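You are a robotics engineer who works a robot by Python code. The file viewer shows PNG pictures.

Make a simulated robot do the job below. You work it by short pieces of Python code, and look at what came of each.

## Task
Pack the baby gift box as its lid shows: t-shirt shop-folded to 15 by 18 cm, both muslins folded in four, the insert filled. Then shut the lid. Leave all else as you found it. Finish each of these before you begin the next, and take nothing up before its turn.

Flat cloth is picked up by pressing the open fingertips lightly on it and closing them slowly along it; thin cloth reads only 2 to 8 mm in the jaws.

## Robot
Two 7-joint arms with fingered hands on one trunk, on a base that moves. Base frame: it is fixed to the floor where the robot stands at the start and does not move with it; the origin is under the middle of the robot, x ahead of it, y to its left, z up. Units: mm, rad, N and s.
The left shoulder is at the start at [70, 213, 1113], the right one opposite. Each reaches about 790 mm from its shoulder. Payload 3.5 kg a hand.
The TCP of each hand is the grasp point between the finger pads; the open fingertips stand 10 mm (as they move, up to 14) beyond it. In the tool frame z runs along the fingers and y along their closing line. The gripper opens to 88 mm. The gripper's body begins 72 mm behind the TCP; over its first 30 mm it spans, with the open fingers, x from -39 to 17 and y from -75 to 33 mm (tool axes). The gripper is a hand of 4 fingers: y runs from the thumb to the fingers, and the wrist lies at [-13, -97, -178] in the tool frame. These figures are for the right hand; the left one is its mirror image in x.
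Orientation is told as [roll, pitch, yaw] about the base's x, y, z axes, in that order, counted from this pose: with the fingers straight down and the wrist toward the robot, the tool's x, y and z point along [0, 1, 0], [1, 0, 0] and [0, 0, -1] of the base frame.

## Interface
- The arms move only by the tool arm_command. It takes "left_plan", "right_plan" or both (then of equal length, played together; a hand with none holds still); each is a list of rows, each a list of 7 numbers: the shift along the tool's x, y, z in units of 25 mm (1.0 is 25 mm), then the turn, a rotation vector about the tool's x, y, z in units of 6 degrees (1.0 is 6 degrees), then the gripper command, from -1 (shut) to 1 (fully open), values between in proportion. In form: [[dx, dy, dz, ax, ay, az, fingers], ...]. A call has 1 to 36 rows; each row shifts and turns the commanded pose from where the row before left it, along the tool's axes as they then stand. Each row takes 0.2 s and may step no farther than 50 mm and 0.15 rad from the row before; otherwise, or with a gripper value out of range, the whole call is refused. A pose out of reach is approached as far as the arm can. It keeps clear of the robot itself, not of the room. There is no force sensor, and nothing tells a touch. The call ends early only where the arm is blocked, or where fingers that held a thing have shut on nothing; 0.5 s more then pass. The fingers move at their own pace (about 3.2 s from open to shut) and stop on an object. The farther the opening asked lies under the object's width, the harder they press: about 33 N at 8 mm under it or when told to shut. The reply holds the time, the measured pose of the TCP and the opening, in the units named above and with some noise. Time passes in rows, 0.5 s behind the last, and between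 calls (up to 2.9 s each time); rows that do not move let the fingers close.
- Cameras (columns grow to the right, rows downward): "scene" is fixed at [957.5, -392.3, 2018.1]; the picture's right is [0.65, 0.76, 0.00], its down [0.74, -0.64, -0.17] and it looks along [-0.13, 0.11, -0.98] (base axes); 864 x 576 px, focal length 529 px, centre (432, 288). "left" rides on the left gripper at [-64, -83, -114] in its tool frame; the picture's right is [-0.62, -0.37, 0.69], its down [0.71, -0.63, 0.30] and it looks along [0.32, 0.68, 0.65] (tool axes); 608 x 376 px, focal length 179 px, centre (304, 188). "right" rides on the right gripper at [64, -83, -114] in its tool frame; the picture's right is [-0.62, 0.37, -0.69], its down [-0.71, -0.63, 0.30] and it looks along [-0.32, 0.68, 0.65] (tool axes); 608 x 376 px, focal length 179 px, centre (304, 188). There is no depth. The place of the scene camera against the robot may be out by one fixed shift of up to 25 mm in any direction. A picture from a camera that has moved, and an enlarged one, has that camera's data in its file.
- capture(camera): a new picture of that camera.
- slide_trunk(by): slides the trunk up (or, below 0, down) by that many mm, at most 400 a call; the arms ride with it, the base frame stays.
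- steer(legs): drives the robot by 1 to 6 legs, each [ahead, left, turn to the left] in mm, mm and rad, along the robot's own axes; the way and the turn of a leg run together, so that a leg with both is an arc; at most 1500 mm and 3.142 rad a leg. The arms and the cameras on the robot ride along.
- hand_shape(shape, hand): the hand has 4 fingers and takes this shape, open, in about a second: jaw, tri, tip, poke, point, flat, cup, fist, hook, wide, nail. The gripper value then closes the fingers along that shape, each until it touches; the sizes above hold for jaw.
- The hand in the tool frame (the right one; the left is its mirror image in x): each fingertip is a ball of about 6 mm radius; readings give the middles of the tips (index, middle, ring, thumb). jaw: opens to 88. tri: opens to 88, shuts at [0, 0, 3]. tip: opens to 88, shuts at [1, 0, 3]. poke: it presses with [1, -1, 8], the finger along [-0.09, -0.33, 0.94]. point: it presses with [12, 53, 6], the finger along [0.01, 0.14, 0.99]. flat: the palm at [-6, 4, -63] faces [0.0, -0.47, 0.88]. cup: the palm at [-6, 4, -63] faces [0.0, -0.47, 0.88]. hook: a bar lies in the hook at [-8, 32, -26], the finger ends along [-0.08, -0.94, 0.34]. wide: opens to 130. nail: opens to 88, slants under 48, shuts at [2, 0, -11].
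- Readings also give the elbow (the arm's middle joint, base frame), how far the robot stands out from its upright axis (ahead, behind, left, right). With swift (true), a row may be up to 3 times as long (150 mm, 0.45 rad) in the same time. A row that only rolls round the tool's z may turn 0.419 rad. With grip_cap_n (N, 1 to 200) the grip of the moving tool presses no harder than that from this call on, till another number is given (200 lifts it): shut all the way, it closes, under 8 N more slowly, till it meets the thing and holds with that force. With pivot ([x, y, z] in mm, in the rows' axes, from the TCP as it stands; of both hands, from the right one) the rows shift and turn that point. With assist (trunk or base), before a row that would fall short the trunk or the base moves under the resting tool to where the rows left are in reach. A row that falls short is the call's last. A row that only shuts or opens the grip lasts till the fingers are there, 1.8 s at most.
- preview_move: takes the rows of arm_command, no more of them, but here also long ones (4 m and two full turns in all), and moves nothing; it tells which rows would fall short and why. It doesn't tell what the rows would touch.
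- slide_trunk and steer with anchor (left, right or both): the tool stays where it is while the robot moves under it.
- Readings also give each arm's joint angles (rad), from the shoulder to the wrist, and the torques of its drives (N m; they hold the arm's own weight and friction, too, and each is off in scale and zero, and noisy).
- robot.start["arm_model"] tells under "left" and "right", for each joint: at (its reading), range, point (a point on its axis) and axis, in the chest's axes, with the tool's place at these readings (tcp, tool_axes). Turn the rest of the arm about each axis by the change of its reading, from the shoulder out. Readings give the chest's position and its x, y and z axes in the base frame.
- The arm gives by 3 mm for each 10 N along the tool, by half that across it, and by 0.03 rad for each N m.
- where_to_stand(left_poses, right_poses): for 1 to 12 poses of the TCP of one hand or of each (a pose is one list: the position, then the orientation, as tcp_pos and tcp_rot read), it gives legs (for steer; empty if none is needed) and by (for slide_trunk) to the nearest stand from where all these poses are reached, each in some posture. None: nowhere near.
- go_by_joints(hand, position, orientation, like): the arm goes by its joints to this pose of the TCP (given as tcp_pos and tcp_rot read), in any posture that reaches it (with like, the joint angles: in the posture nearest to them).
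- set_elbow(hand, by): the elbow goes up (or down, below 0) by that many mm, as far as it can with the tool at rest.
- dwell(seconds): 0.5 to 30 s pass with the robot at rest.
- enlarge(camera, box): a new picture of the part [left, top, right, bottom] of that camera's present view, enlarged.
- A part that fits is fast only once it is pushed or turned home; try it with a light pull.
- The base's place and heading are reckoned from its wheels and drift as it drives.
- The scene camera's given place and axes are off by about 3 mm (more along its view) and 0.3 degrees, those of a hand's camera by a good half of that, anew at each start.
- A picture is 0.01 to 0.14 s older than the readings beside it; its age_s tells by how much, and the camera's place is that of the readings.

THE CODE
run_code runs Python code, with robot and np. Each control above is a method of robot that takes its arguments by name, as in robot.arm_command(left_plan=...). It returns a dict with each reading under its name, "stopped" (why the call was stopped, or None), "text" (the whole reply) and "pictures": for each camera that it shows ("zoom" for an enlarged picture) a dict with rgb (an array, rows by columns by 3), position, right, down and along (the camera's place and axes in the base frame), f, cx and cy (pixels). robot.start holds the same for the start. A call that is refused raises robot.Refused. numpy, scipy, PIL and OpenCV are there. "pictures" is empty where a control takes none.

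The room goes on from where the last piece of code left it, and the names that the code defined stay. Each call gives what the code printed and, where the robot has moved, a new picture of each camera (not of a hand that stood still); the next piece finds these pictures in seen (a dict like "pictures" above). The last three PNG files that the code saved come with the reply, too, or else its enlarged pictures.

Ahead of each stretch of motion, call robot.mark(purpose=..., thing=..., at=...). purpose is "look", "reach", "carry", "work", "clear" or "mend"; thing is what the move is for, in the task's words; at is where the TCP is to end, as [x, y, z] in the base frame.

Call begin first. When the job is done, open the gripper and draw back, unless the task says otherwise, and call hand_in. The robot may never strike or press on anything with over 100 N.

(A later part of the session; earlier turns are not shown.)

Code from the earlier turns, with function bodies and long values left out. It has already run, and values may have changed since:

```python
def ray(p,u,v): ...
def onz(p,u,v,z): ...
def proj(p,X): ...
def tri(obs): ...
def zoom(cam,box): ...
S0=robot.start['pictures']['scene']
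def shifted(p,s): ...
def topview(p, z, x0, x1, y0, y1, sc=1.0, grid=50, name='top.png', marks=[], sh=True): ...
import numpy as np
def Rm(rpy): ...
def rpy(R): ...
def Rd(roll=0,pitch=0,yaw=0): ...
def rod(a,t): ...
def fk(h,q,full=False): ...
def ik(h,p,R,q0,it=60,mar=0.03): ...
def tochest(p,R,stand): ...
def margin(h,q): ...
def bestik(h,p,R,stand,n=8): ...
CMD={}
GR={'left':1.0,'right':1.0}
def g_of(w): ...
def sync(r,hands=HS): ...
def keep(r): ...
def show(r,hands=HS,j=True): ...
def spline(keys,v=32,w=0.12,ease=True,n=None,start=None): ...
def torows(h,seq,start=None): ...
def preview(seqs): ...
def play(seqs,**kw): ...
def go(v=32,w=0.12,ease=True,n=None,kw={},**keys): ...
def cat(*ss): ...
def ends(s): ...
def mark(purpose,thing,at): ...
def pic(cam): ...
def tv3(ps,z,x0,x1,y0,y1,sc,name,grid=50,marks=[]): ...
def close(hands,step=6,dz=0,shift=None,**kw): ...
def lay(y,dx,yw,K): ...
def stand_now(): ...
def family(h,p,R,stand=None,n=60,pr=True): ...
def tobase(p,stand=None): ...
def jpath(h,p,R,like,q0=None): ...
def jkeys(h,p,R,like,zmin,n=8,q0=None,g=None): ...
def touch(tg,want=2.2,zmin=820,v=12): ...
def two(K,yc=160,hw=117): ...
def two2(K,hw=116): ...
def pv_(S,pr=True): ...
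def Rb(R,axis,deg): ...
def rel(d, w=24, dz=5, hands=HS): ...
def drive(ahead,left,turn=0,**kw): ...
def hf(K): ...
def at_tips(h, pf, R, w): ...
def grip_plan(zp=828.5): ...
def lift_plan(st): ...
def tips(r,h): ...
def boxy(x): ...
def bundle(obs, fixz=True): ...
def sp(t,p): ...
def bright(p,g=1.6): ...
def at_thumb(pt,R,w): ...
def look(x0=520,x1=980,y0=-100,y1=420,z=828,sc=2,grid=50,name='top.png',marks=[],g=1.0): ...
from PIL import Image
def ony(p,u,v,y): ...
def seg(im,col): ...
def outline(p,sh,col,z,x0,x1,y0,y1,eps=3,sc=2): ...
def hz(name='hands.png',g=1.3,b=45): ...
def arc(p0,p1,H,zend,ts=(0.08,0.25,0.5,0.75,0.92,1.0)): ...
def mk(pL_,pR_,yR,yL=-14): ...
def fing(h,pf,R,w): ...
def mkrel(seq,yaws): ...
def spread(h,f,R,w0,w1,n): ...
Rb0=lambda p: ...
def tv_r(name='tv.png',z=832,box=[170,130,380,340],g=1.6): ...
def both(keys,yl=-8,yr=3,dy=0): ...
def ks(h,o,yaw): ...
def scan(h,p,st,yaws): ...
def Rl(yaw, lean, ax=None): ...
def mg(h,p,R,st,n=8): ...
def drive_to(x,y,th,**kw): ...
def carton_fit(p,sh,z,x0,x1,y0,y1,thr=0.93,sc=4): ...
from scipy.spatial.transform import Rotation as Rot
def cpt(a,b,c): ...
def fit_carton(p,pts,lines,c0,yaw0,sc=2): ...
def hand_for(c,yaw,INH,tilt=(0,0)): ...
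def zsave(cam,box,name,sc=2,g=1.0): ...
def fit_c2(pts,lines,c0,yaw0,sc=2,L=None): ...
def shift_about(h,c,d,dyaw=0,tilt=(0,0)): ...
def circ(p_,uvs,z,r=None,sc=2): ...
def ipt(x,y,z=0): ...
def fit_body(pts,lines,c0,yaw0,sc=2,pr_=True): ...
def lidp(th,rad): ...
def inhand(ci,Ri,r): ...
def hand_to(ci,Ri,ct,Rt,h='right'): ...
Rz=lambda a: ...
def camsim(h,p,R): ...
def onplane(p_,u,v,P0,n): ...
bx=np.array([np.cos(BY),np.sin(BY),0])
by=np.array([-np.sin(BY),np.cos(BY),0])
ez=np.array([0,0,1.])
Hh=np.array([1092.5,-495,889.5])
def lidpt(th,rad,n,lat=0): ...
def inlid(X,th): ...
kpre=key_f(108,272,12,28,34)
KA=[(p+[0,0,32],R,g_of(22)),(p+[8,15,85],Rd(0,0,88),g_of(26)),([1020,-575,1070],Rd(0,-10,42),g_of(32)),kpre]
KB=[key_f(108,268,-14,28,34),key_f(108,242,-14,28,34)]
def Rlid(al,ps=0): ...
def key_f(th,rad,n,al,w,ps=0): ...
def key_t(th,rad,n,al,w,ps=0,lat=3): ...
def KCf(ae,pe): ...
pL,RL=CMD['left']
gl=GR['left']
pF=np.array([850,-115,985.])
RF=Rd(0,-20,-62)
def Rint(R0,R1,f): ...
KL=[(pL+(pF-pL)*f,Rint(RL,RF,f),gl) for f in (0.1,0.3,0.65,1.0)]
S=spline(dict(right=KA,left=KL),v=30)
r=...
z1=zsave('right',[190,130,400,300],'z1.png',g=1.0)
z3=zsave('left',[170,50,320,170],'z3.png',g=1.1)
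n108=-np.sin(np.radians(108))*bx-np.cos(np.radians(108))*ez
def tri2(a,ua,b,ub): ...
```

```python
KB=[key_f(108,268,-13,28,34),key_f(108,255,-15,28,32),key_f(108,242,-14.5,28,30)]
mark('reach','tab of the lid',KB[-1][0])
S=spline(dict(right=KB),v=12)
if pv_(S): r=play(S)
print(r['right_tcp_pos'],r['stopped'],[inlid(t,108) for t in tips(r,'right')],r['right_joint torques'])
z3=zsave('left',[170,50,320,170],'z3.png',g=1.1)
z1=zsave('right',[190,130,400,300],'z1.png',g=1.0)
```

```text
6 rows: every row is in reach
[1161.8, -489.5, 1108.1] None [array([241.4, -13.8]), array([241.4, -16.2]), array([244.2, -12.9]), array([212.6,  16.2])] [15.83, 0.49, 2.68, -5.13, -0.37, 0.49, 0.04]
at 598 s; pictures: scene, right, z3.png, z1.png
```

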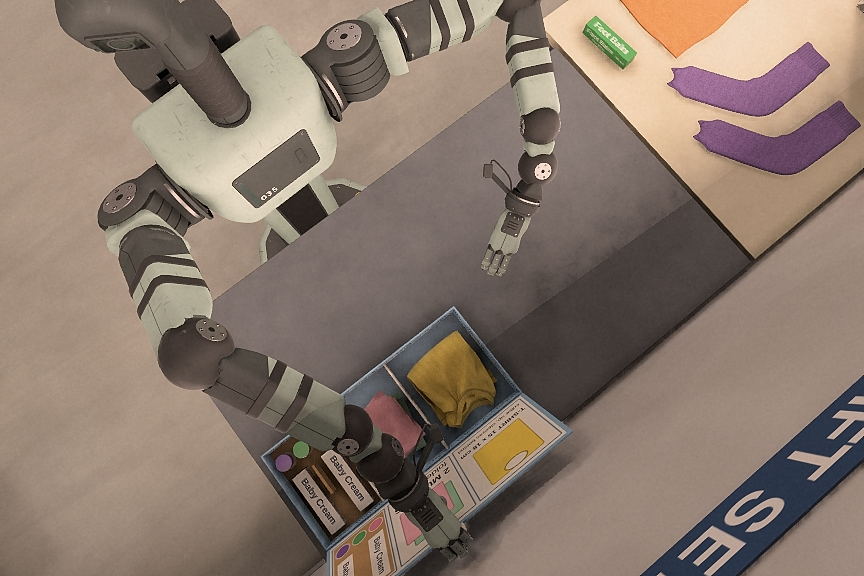

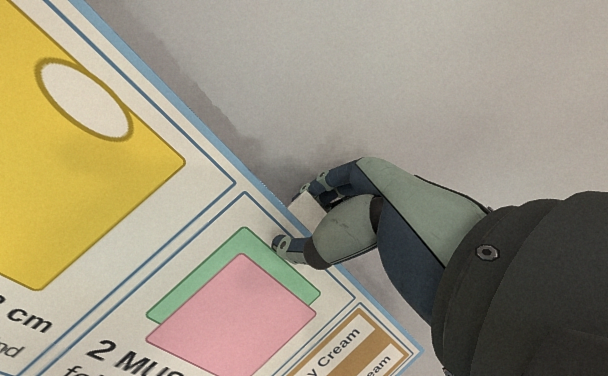

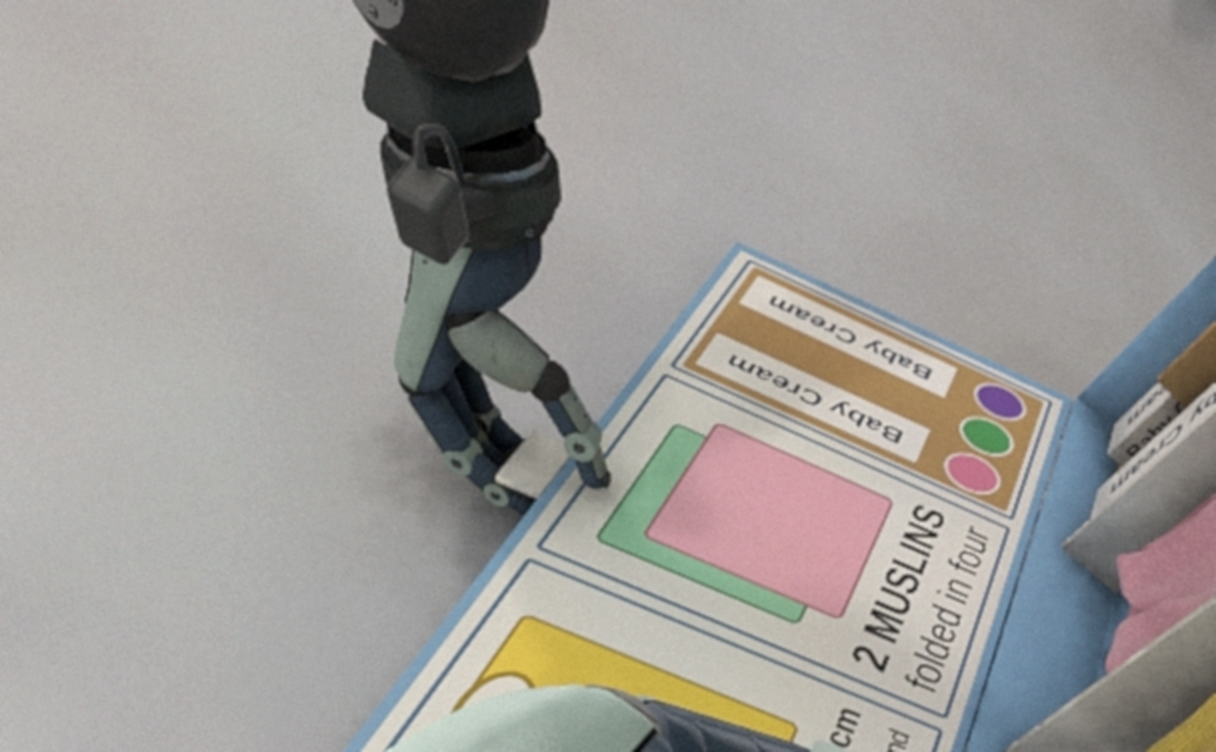

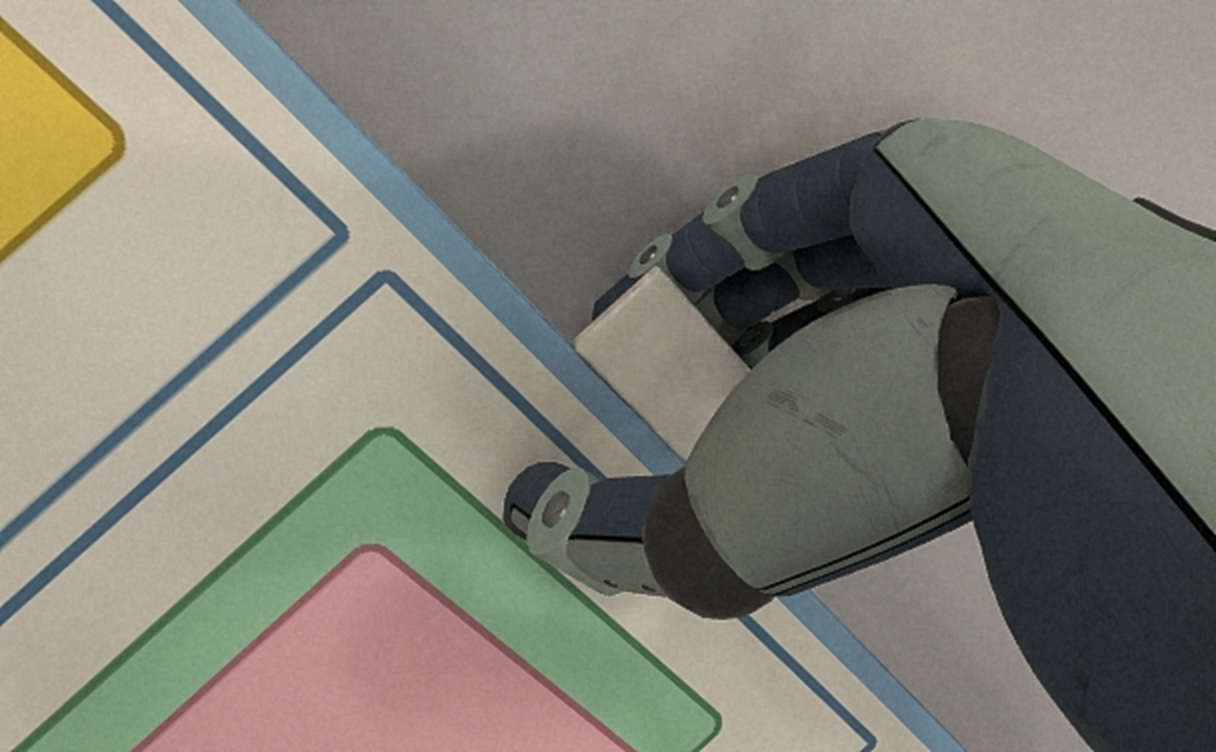

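```python
K=[key_f(100,242,-11,28,26),key_f(88,243,-11,28,17),key_t(74,236,8,28,14,2,6),key_t(58,239,7,29,15,6,5),key_t(42,241,8,31,22,11,4)]
for th,(p_,R_,g_) in zip((100,88,74,58,42),K):
    w=(g_+1)*44;print(th,p_.round(0),'thumb',inlid(p_+R_@[0,-w/2-6,2],th),'finger',inlid(p_+R_@[0,w/2+6,3],th),'ring',inlid(p_+R_@[-23,w/2+6,0],th))
mark('work','shut the lid',key_t(-1,243,12,36,56,20)[0])
S=spline(dict(right=K),v=17)
if pv_(S): r=play(S)
print(r['right_tcp_pos'],r['stopped'],[inlid(t,42) for t in tips(r,'right')],r['right_joint torques'])
z3=zsave('left',[220,30,400,190],'z3.png',g=1.1)
z1=zsave('right',[190,130,400,300],'z1.png',g=1.0)
```

```text
100 [1127. -489. 1120.] thumb [219.4  19.6] finger [242. -11.] ring [244.4  -9.2]
88 [1081. -488. 1129.] thumb [231.2  15.5] finger [243. -11.] ring [245.7  -9.7]
74 [1031. -486. 1122.] thumb [236.   8.] finger [240.4 -17.6] ring [243.1 -17.8]
58 [ 971. -484. 1097.] thumb [239.   7.] finger [236.7 -19.8] ring [238.4 -22. ]
42 [ 922. -481. 1055.] thumb [241.   8.] finger [230.5 -23.9] ring [230.1 -27.7]
17 rows: every row is in reach
[922.3, -479.9, 1055.3] None [array([233.8, -20.3]), array([230.4, -22.9]), array([230.7, -26.9]), array([241.5,  -4.3])] [10.48, -1.14, 3.69, -2.36, -0.54, 0.54, 0.06]
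at 602 s; pictures: scene, right, z3.png, z1.png
```

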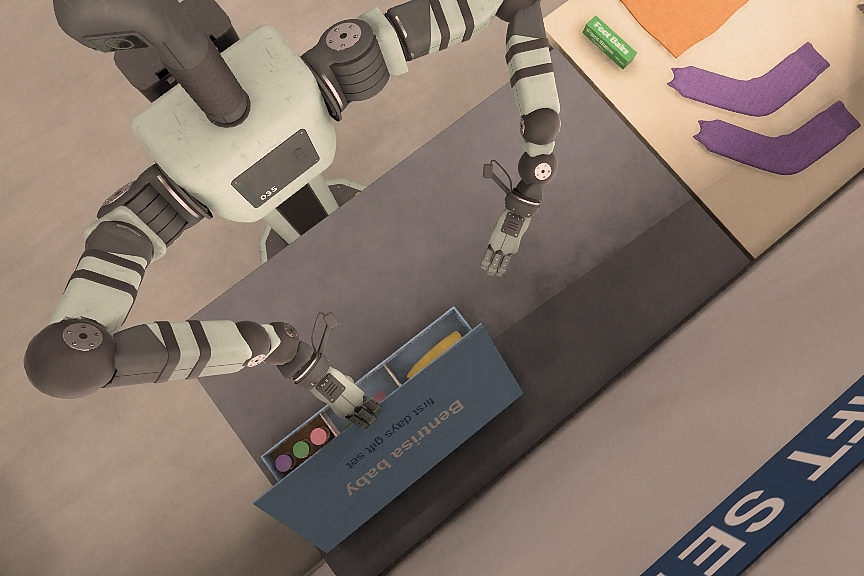

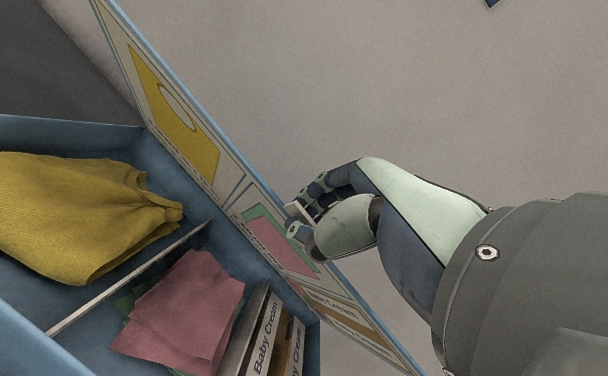

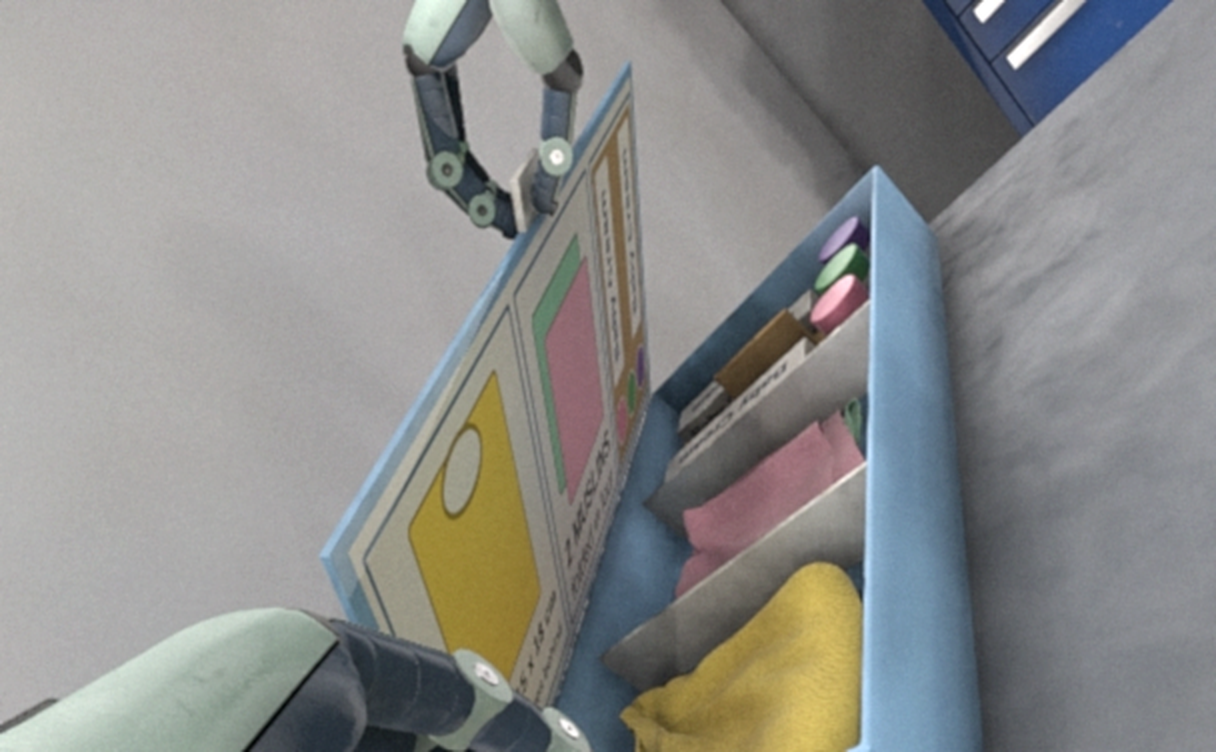

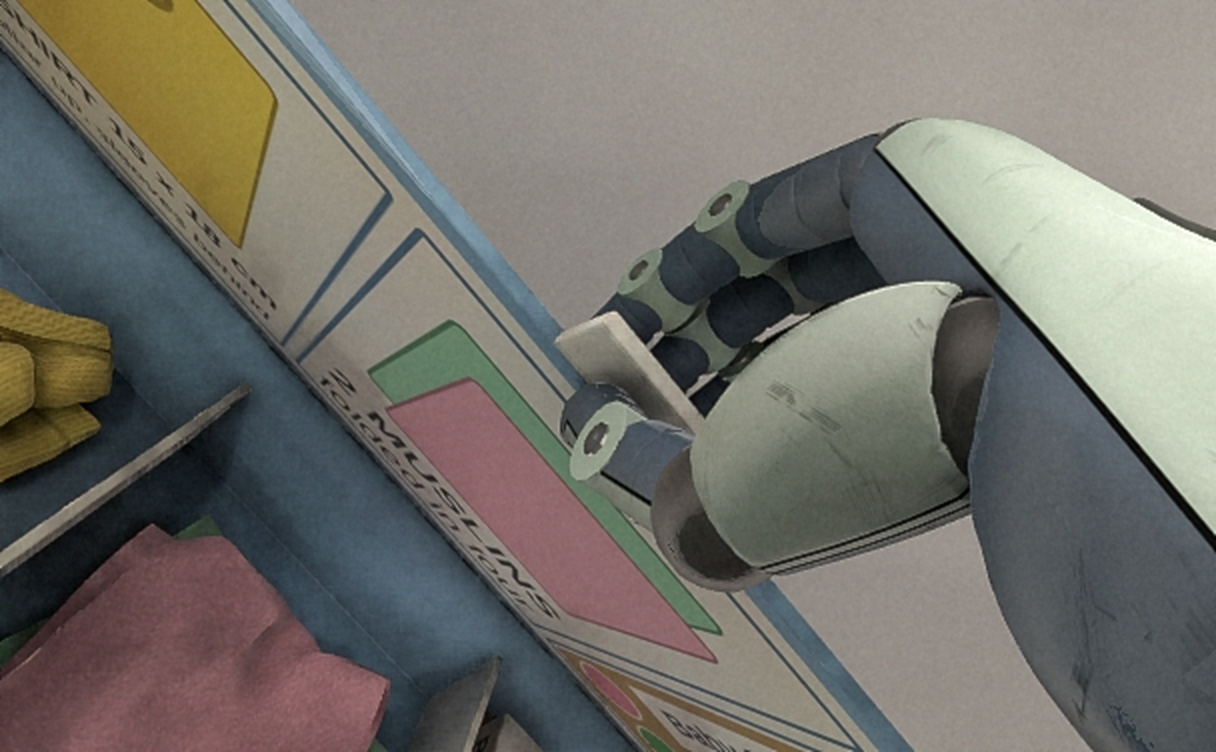

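```python
print(r['right_gripper_width'],GR['right'],r['text'][:300])
K=[key_t(28,242,9,33,28,16,3),key_t(16,243,10,35,36,19,3),key_t(9,243,11,36,42,20,3)]
for th,(p_,R_,g_) in zip((28,16,9),K):
    w=(g_+1)*44;print(th,p_.round(0),'thumb',inlid(p_+R_@[0,-w/2-6,2],th),'finger',inlid(p_+R_@[0,w/2+6,3],th),'index',inlid(p_+R_@[5,w/2+6,3],th))
S=spline(dict(right=K),v=15)
if pv_(S): r=play(S)
print(r['right_tcp_pos'],r['right_gripper_width'],r['stopped'],[inlid(t,9) for t in tips(r,'right')],r['right_joint torques'])
z3=zsave('left',[300,50,420,160],'z3.png',g=1.1)
z1=zsave('right',[190,130,400,300],'z1.png',g=1.0)
```

```text
21.8 -0.5 time: 602.3
left_tcp_pos: [850.2, -112.3, 984.3]
left_tcp_rot: [-0.002, -0.351, -1.084]
left_gripper_width: 42.5
left_shape: jaw
left_fingertips: [[-4.8, 26.8, 3.2], [8.7, 27.0, 3.3], [23.1, 27.3, -0.3], [0.2, -28.1, 1.6]]
left_joint angles: [1.899, 1.374, 0.99, 1.995, 0.384, -0.372, -1.89]
left_joi
28 [ 890. -479. 1008.] thumb [242.   9.] finger [222.9 -24.9] index [224.1 -24.2]
16 [ 874. -477.  962.] thumb [243.  10.] finger [214.1 -26.1] index [215.7 -25.6]
9 [ 871. -476.  934.] thumb [243.  11.] finger [206.7 -26.1] index [208.4 -25.8]
11 rows: every row is in reach
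[870.2, -475.4, 934.5] 44.9 None [array([210.1, -24.9]), array([204.1, -27.2]), array([201. , -29.2]), array([246.3,  13.5])] [10.83, 0.82, 3.89, 1.81, -1.22, -0.35, 0.07]
at 605 s; pictures: scene, right, z3.png, z1.png
```

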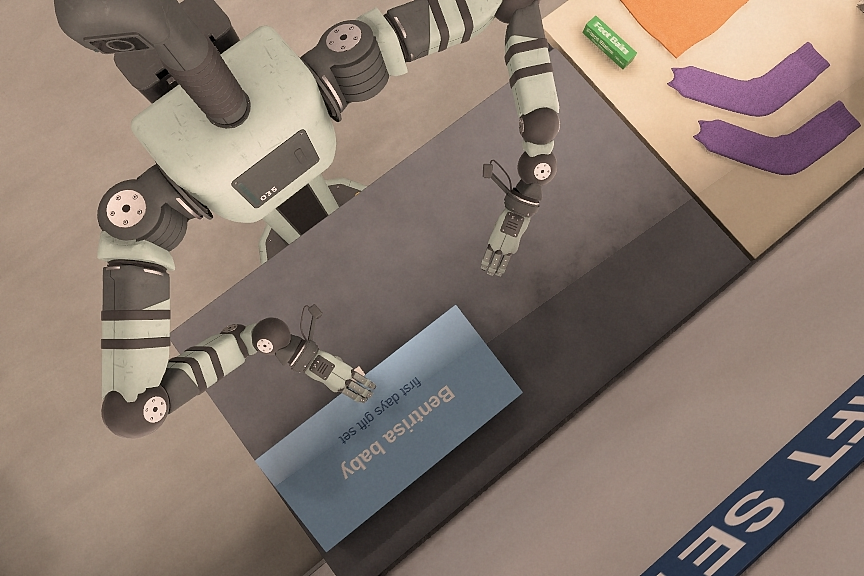

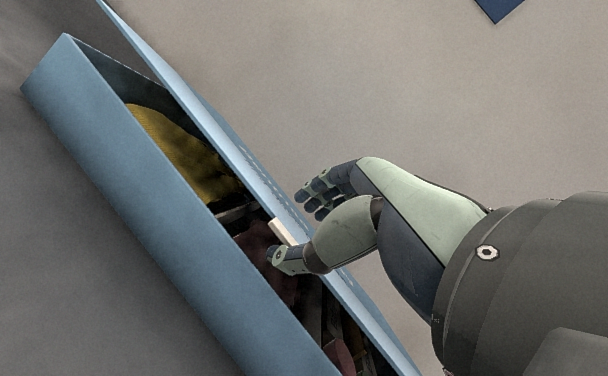

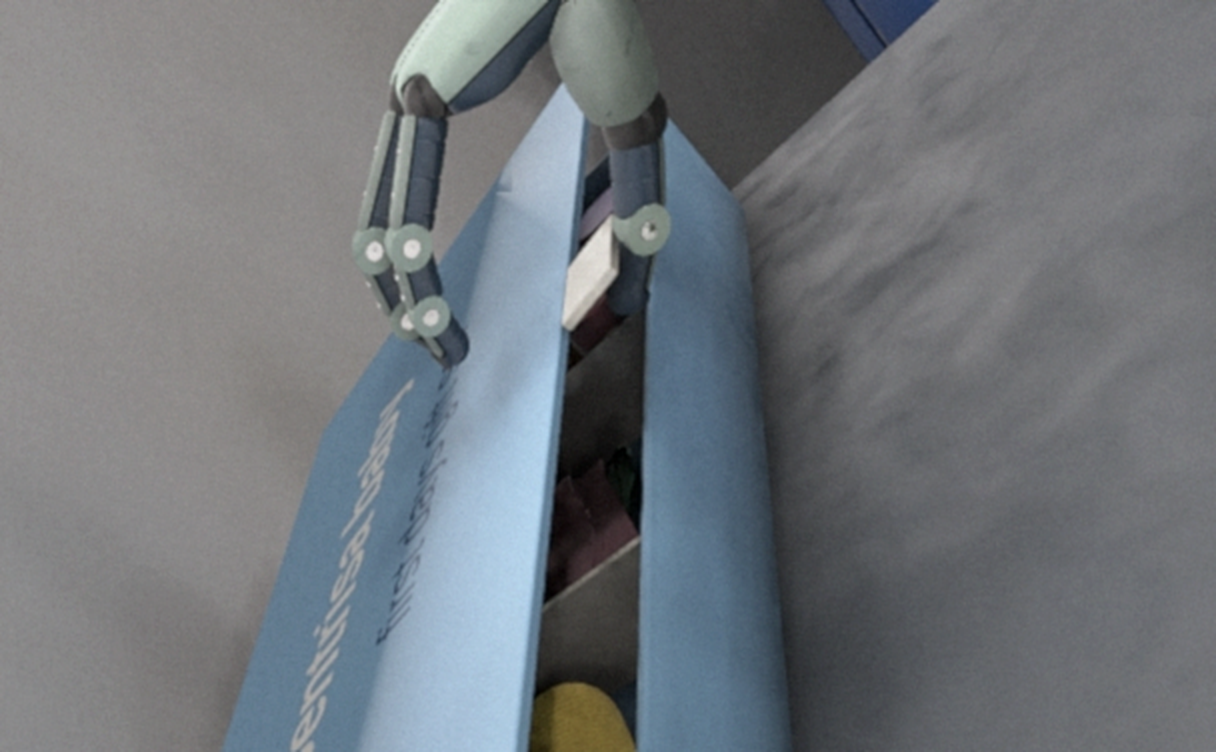

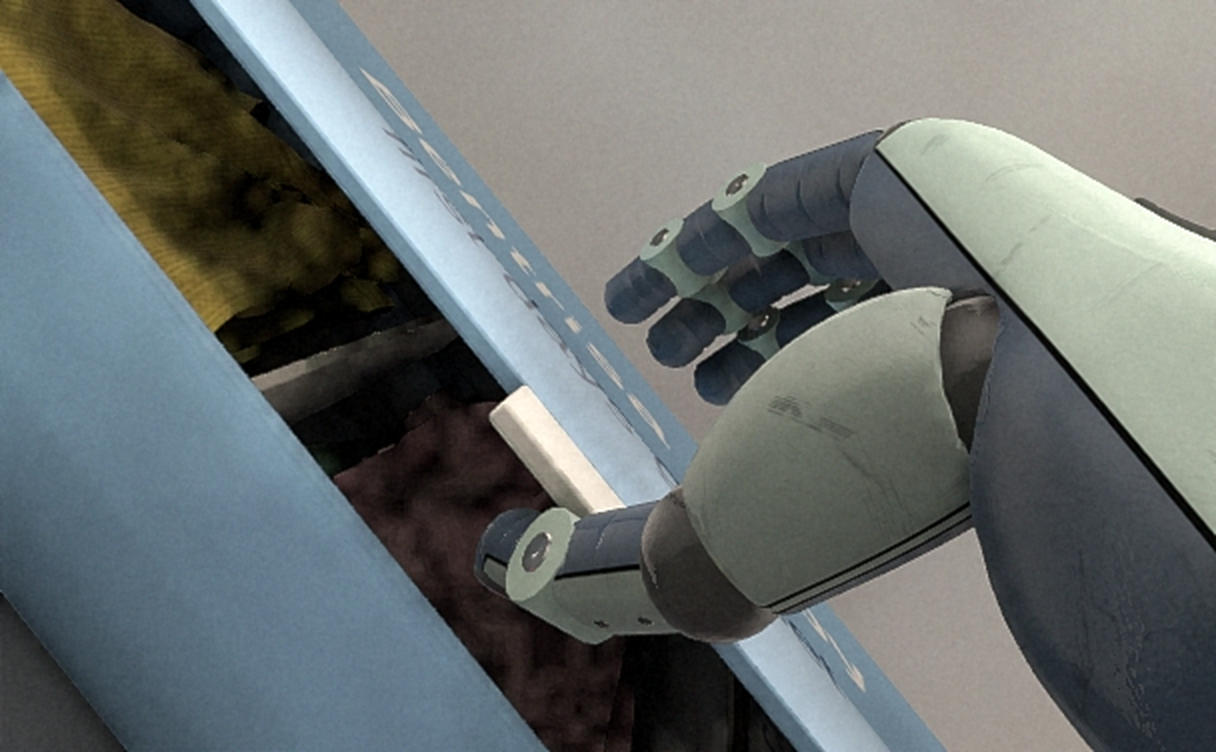

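```python
for uv in [(0,72),(330,475),(549,752)]:
    X=onz(z1,uv[0]/2,uv[1]/2,889);print(X.round(1),inlid(X,0))
K=[key_t(4,242,12,36,46,20,3),key_t(-1,242,12.5,36,52,20,3)]
for th,(p_,R_,g_) in zip((4,0),K):
    w=(g_+1)*44;print(th,p_.round(0),'thumb',inlid(p_+R_@[0,-w/2-6,2],th),'index',inlid(p_+R_@[5,w/2+6,3],th))
S=spline(dict(right=K),v=7)
if pv_(S): r=play(S)
print(r['right_tcp_pos'],r['right_gripper_width'],r['stopped'],[inlid(t,0) for t in tips(r,'right')],r['right_joint torques'])
z3=zsave('left',[300,50,420,160],'z3.png',g=1.1)
z1=zsave('right',[190,130,400,300],'z1.png',g=1.0)
```

```text
[ 856.7 -359.5  889. ] [241.3   0.5]
[ 857. -453.  889.] [237.1   0.5]
[ 855.4 -517.6  889. ] [236.    0.5]
4 [ 872. -475.  913.] thumb [242.  12.] index [201.5 -24.2]
0 [ 875. -474.  893.] thumb [241.7  16.7] index [194.2 -20.1]
8 rows: every row is in reach
[873.7, -473.7, 893.1] 53.6 None [array([195.8, -19.7]), array([190.4, -19.8]), array([186.2, -20.5]), array([244.2,  19.8])] [10.77, 1.2, 4.45, 1.54, -1.39, -0.4, 0.03]
at 607 s; pictures: scene, right, z3.png, z1.png
```

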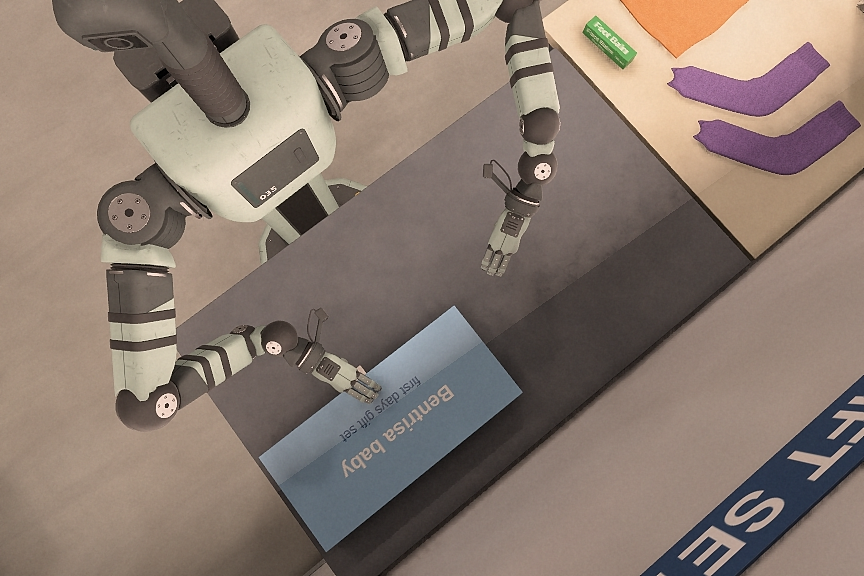

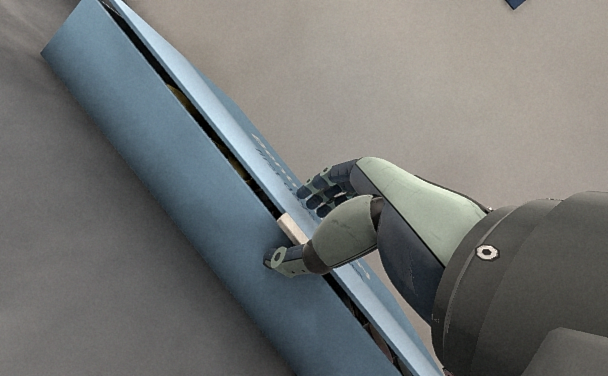

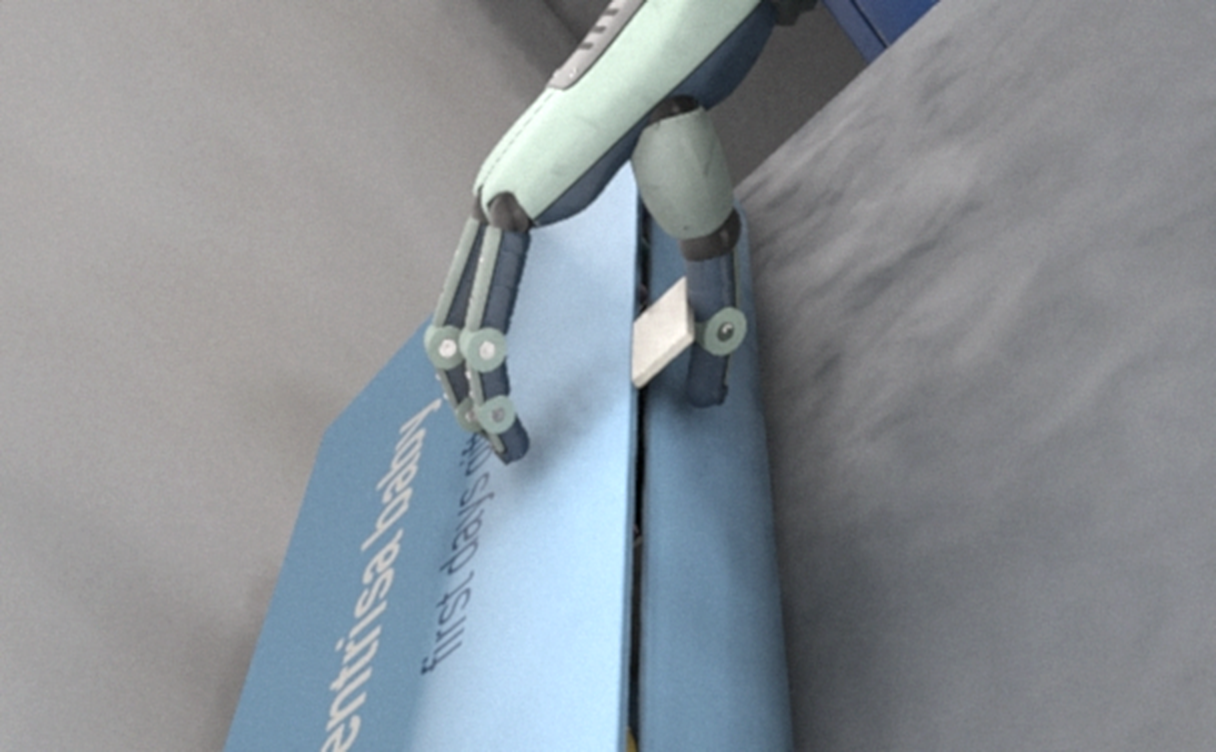

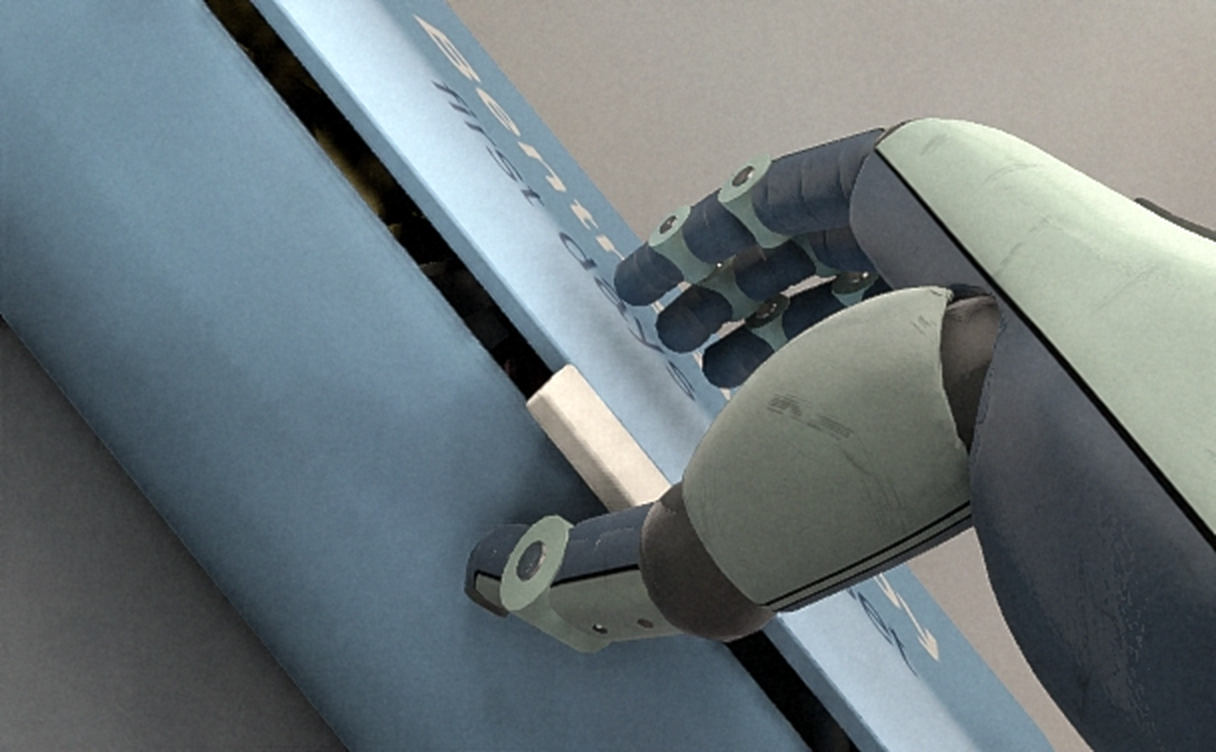

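```python
p,R=CMD['right']
p2=p-24*bx+[0,0,-2]
mark('work','shut the lid',p2)
r=go(n=5,right=[(p2,R,GR['right'])])
print(r['right_tcp_pos'],r['right_gripper_width'],r['stopped'],[inlid(t,0) for t in tips(r,'right')],r['right_joint torques'])
z3=zsave('left',[300,50,420,160],'z3.png',g=1.1)
z1=zsave('right',[190,130,400,300],'z1.png',g=1.0)
```

```text
[851.1, -472.8, 890.8] 51.5 None [array([218.5, -17.4]), array([213. , -17.4]), array([208.8, -18.2]), array([265.5,  20.8])] [8.82, 1.51, 3.38, 3.04, -0.98, -0.45, 0.01]
at 609 s; pictures: scene, right, z3.png, z1.png
```

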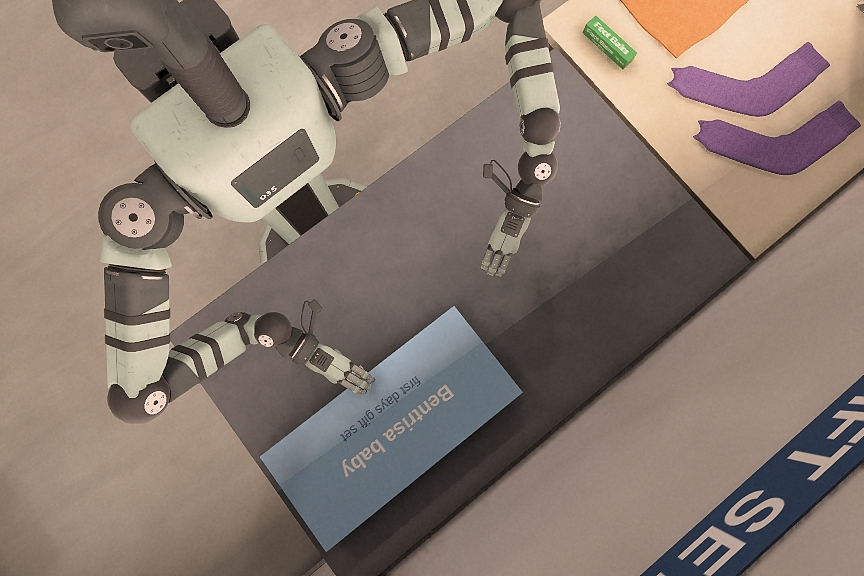

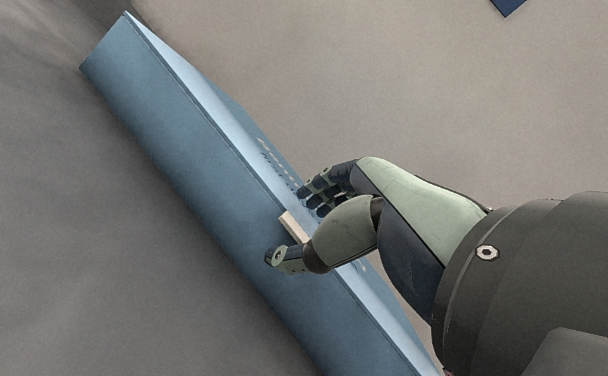

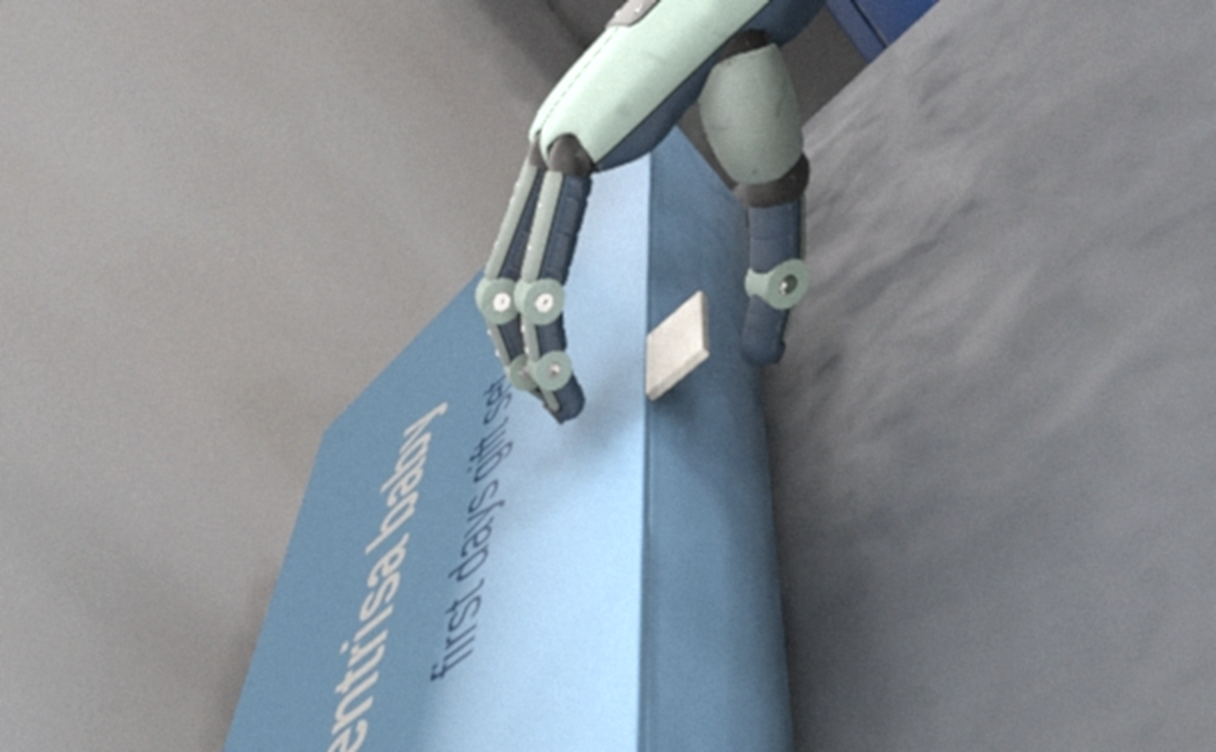

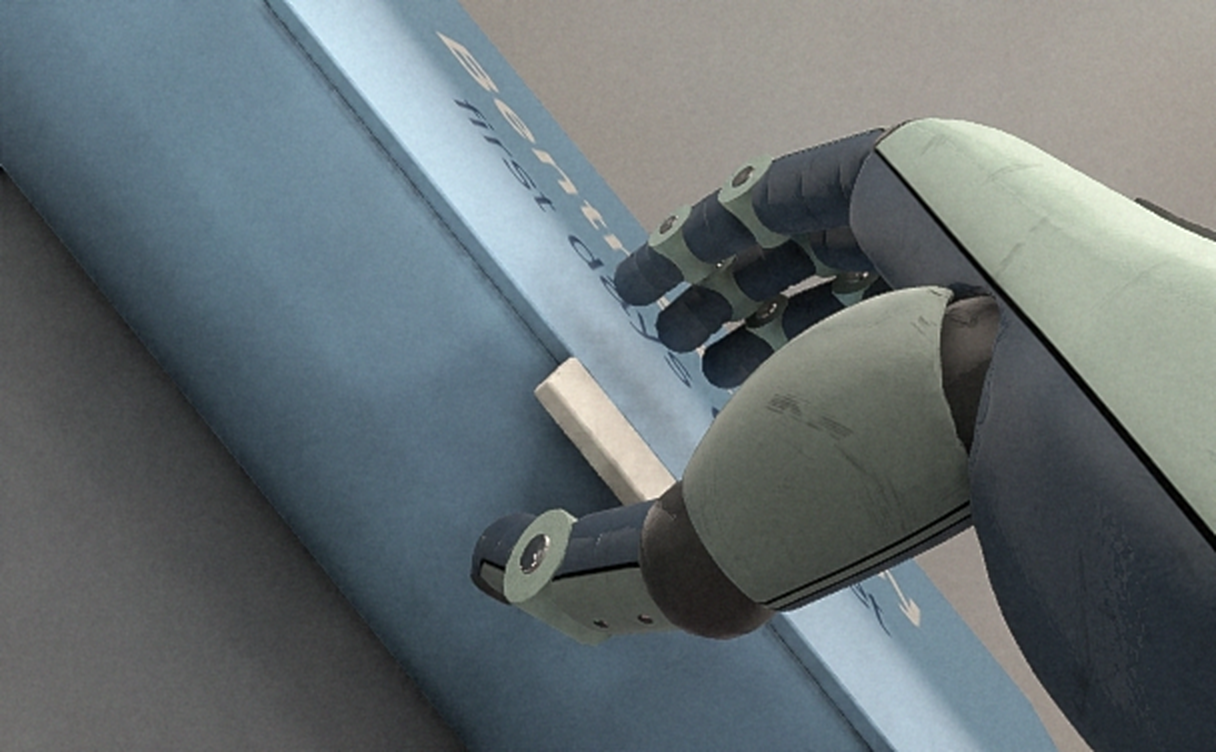

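```python
p,R=CMD['right'];pL,RL=CMD['left']
pe=np.array([790,-590,1010.])
mark('clear','shut gift box',pe)
S=spline(dict(right=[(p+[-18,-10,22],R,g_of(62)),(pe,Rd(0,-15,25),1.0)],left=[(pL+[-10,3,4],RL,g_of(55)),(pL+[-55,15,25],Rd(0,-15,-55),1.0)]),v=22)
if pv_(S): r=play(S)
print(r['right_tcp_pos'],r['right_gripper_width'],r['left_tcp_pos'],r['left_gripper_width'],r['stopped'])
a=look(800,1130,-800,-200,z=893,sc=2,grid=50,g=1.2,marks=[(863,-245.5),(1094,-257),(840,-751),(1070.5,-762)])
z1=zsave('right',[60,0,420,376],'z1.png',g=1.1)
Image.fromarray(np.hstack([S0['rgb'],pic('scene')['rgb']])).save('cmp.png')
```

```text
10 rows: right hand would fall short: row 6, 7, 8 (row 6: joint 4 at its end (1 is at the shoulder); short by 17.0 mm and 0.035 rad; another posture of the arm reaches the last pose; with assist the robot looks for a place from which the rows are in reach)
[851.1, -472.8, 890.8] 51.5 [850.3, -112.5, 984.3] 42.5 None
at 609 s; pictures: scene, top.png, z1.png, cmp.png
```

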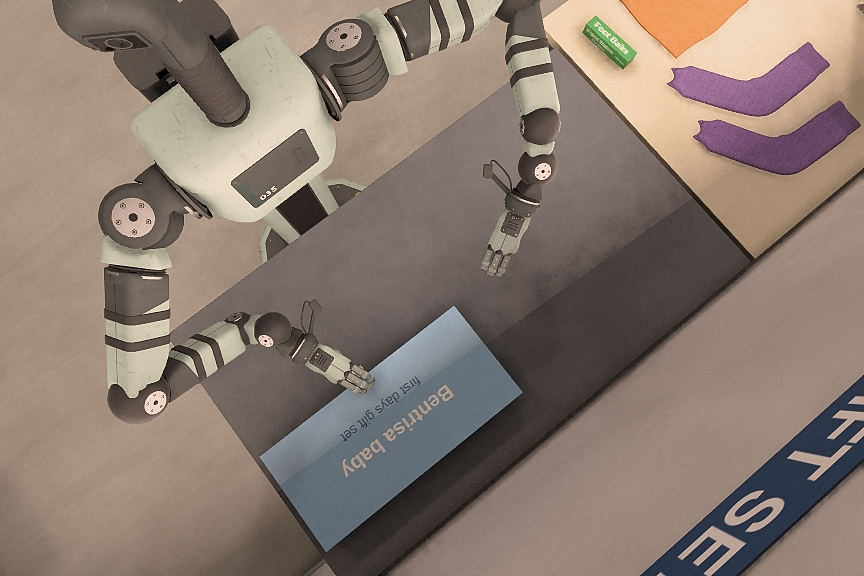

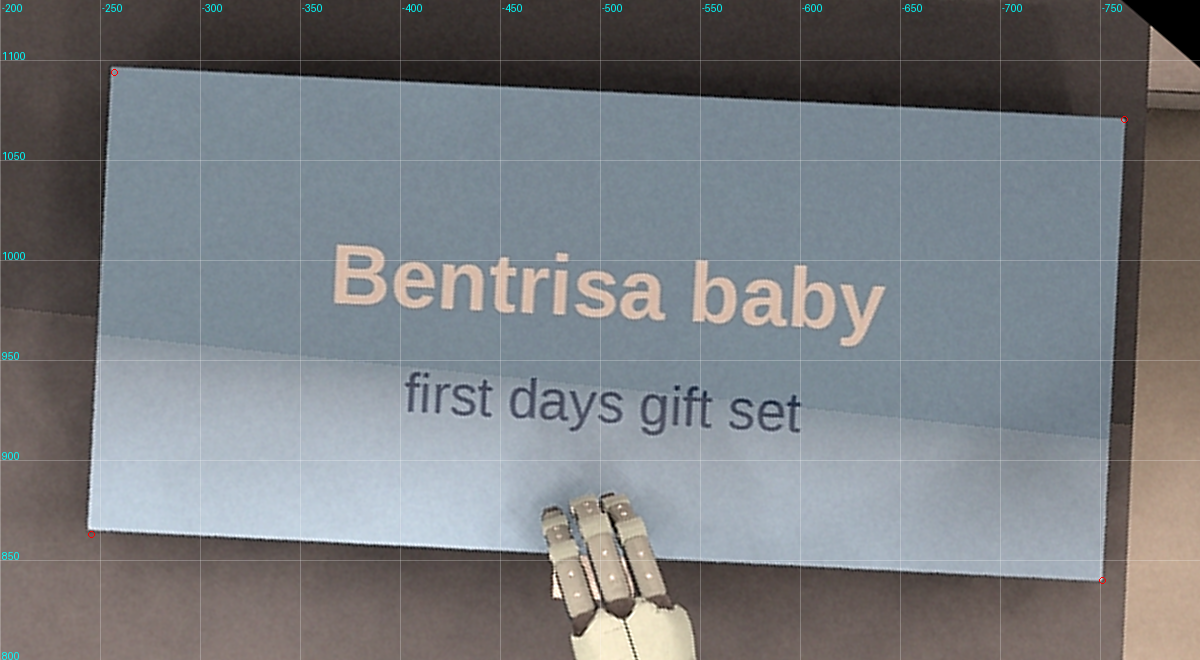

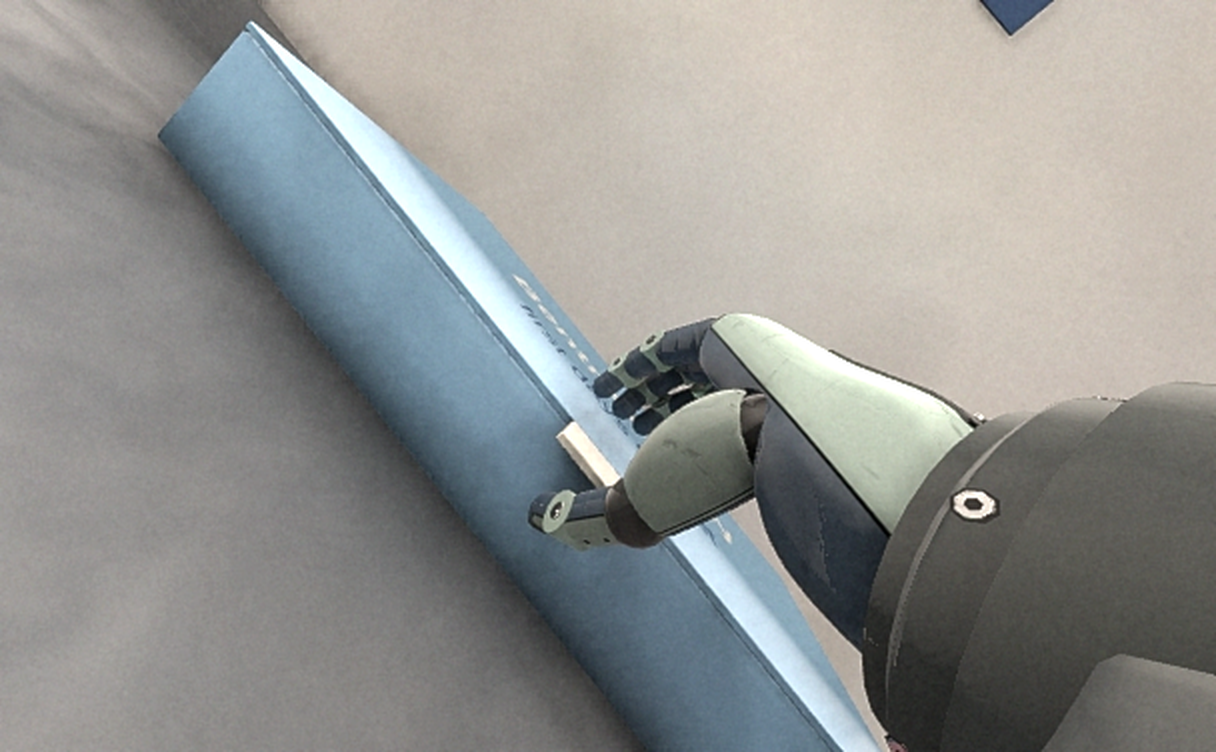

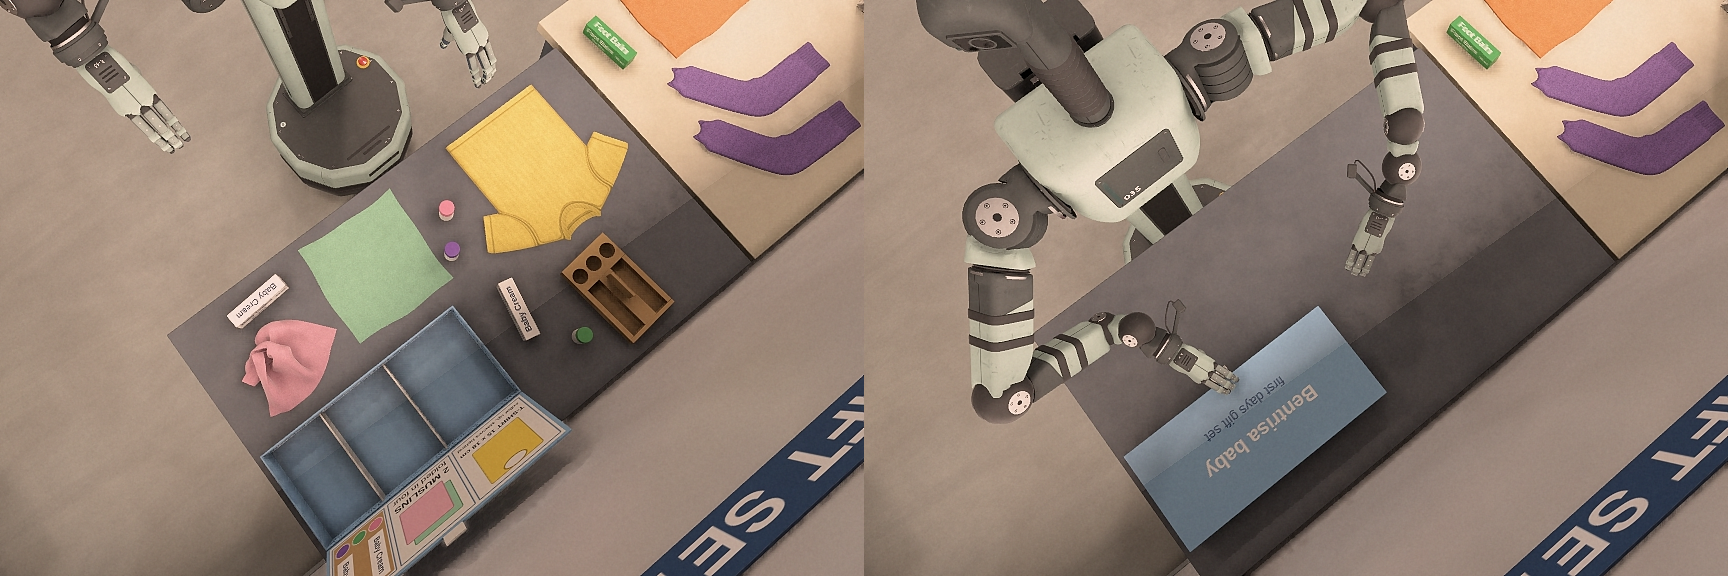

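```python
done=False
for pe,Re in [((850,-540,1050),Rd(0,-25,25)),((870,-540,1060),Rd(0,-30,22)),((885,-520,1060),Rd(0,-30,20))]:
    pe=np.array(pe,float)
    S=spline(dict(right=[(p+[-12,-5,30],R,g_of(64)),(pe,Re,1.0)],left=[(pL+[-8,3,5],RL,g_of(55)),(pL+[-40,15,30],RL,1.0)]),v=22)
    if pv_(S):
        mark('clear','shut gift box',pe);r=play(S);done=True;break
print(done,r['right_tcp_pos'],r['right_gripper_width'],r['left_tcp_pos'],r['left_gripper_width'],r['stopped'])
z3=zsave('left',[280,60,430,250],'z3.png',g=1.1)
z1=zsave('right',[40,60,400,376],'z1.png',g=1.1)
```

```text
10 rows: every row is in reach
True [850.6, -539.1, 1049.9] 80.2 [810.7, -99.0, 1014.0] 87.4 None
at 614 s; pictures: scene, right, left, z3.png, z1.png
```

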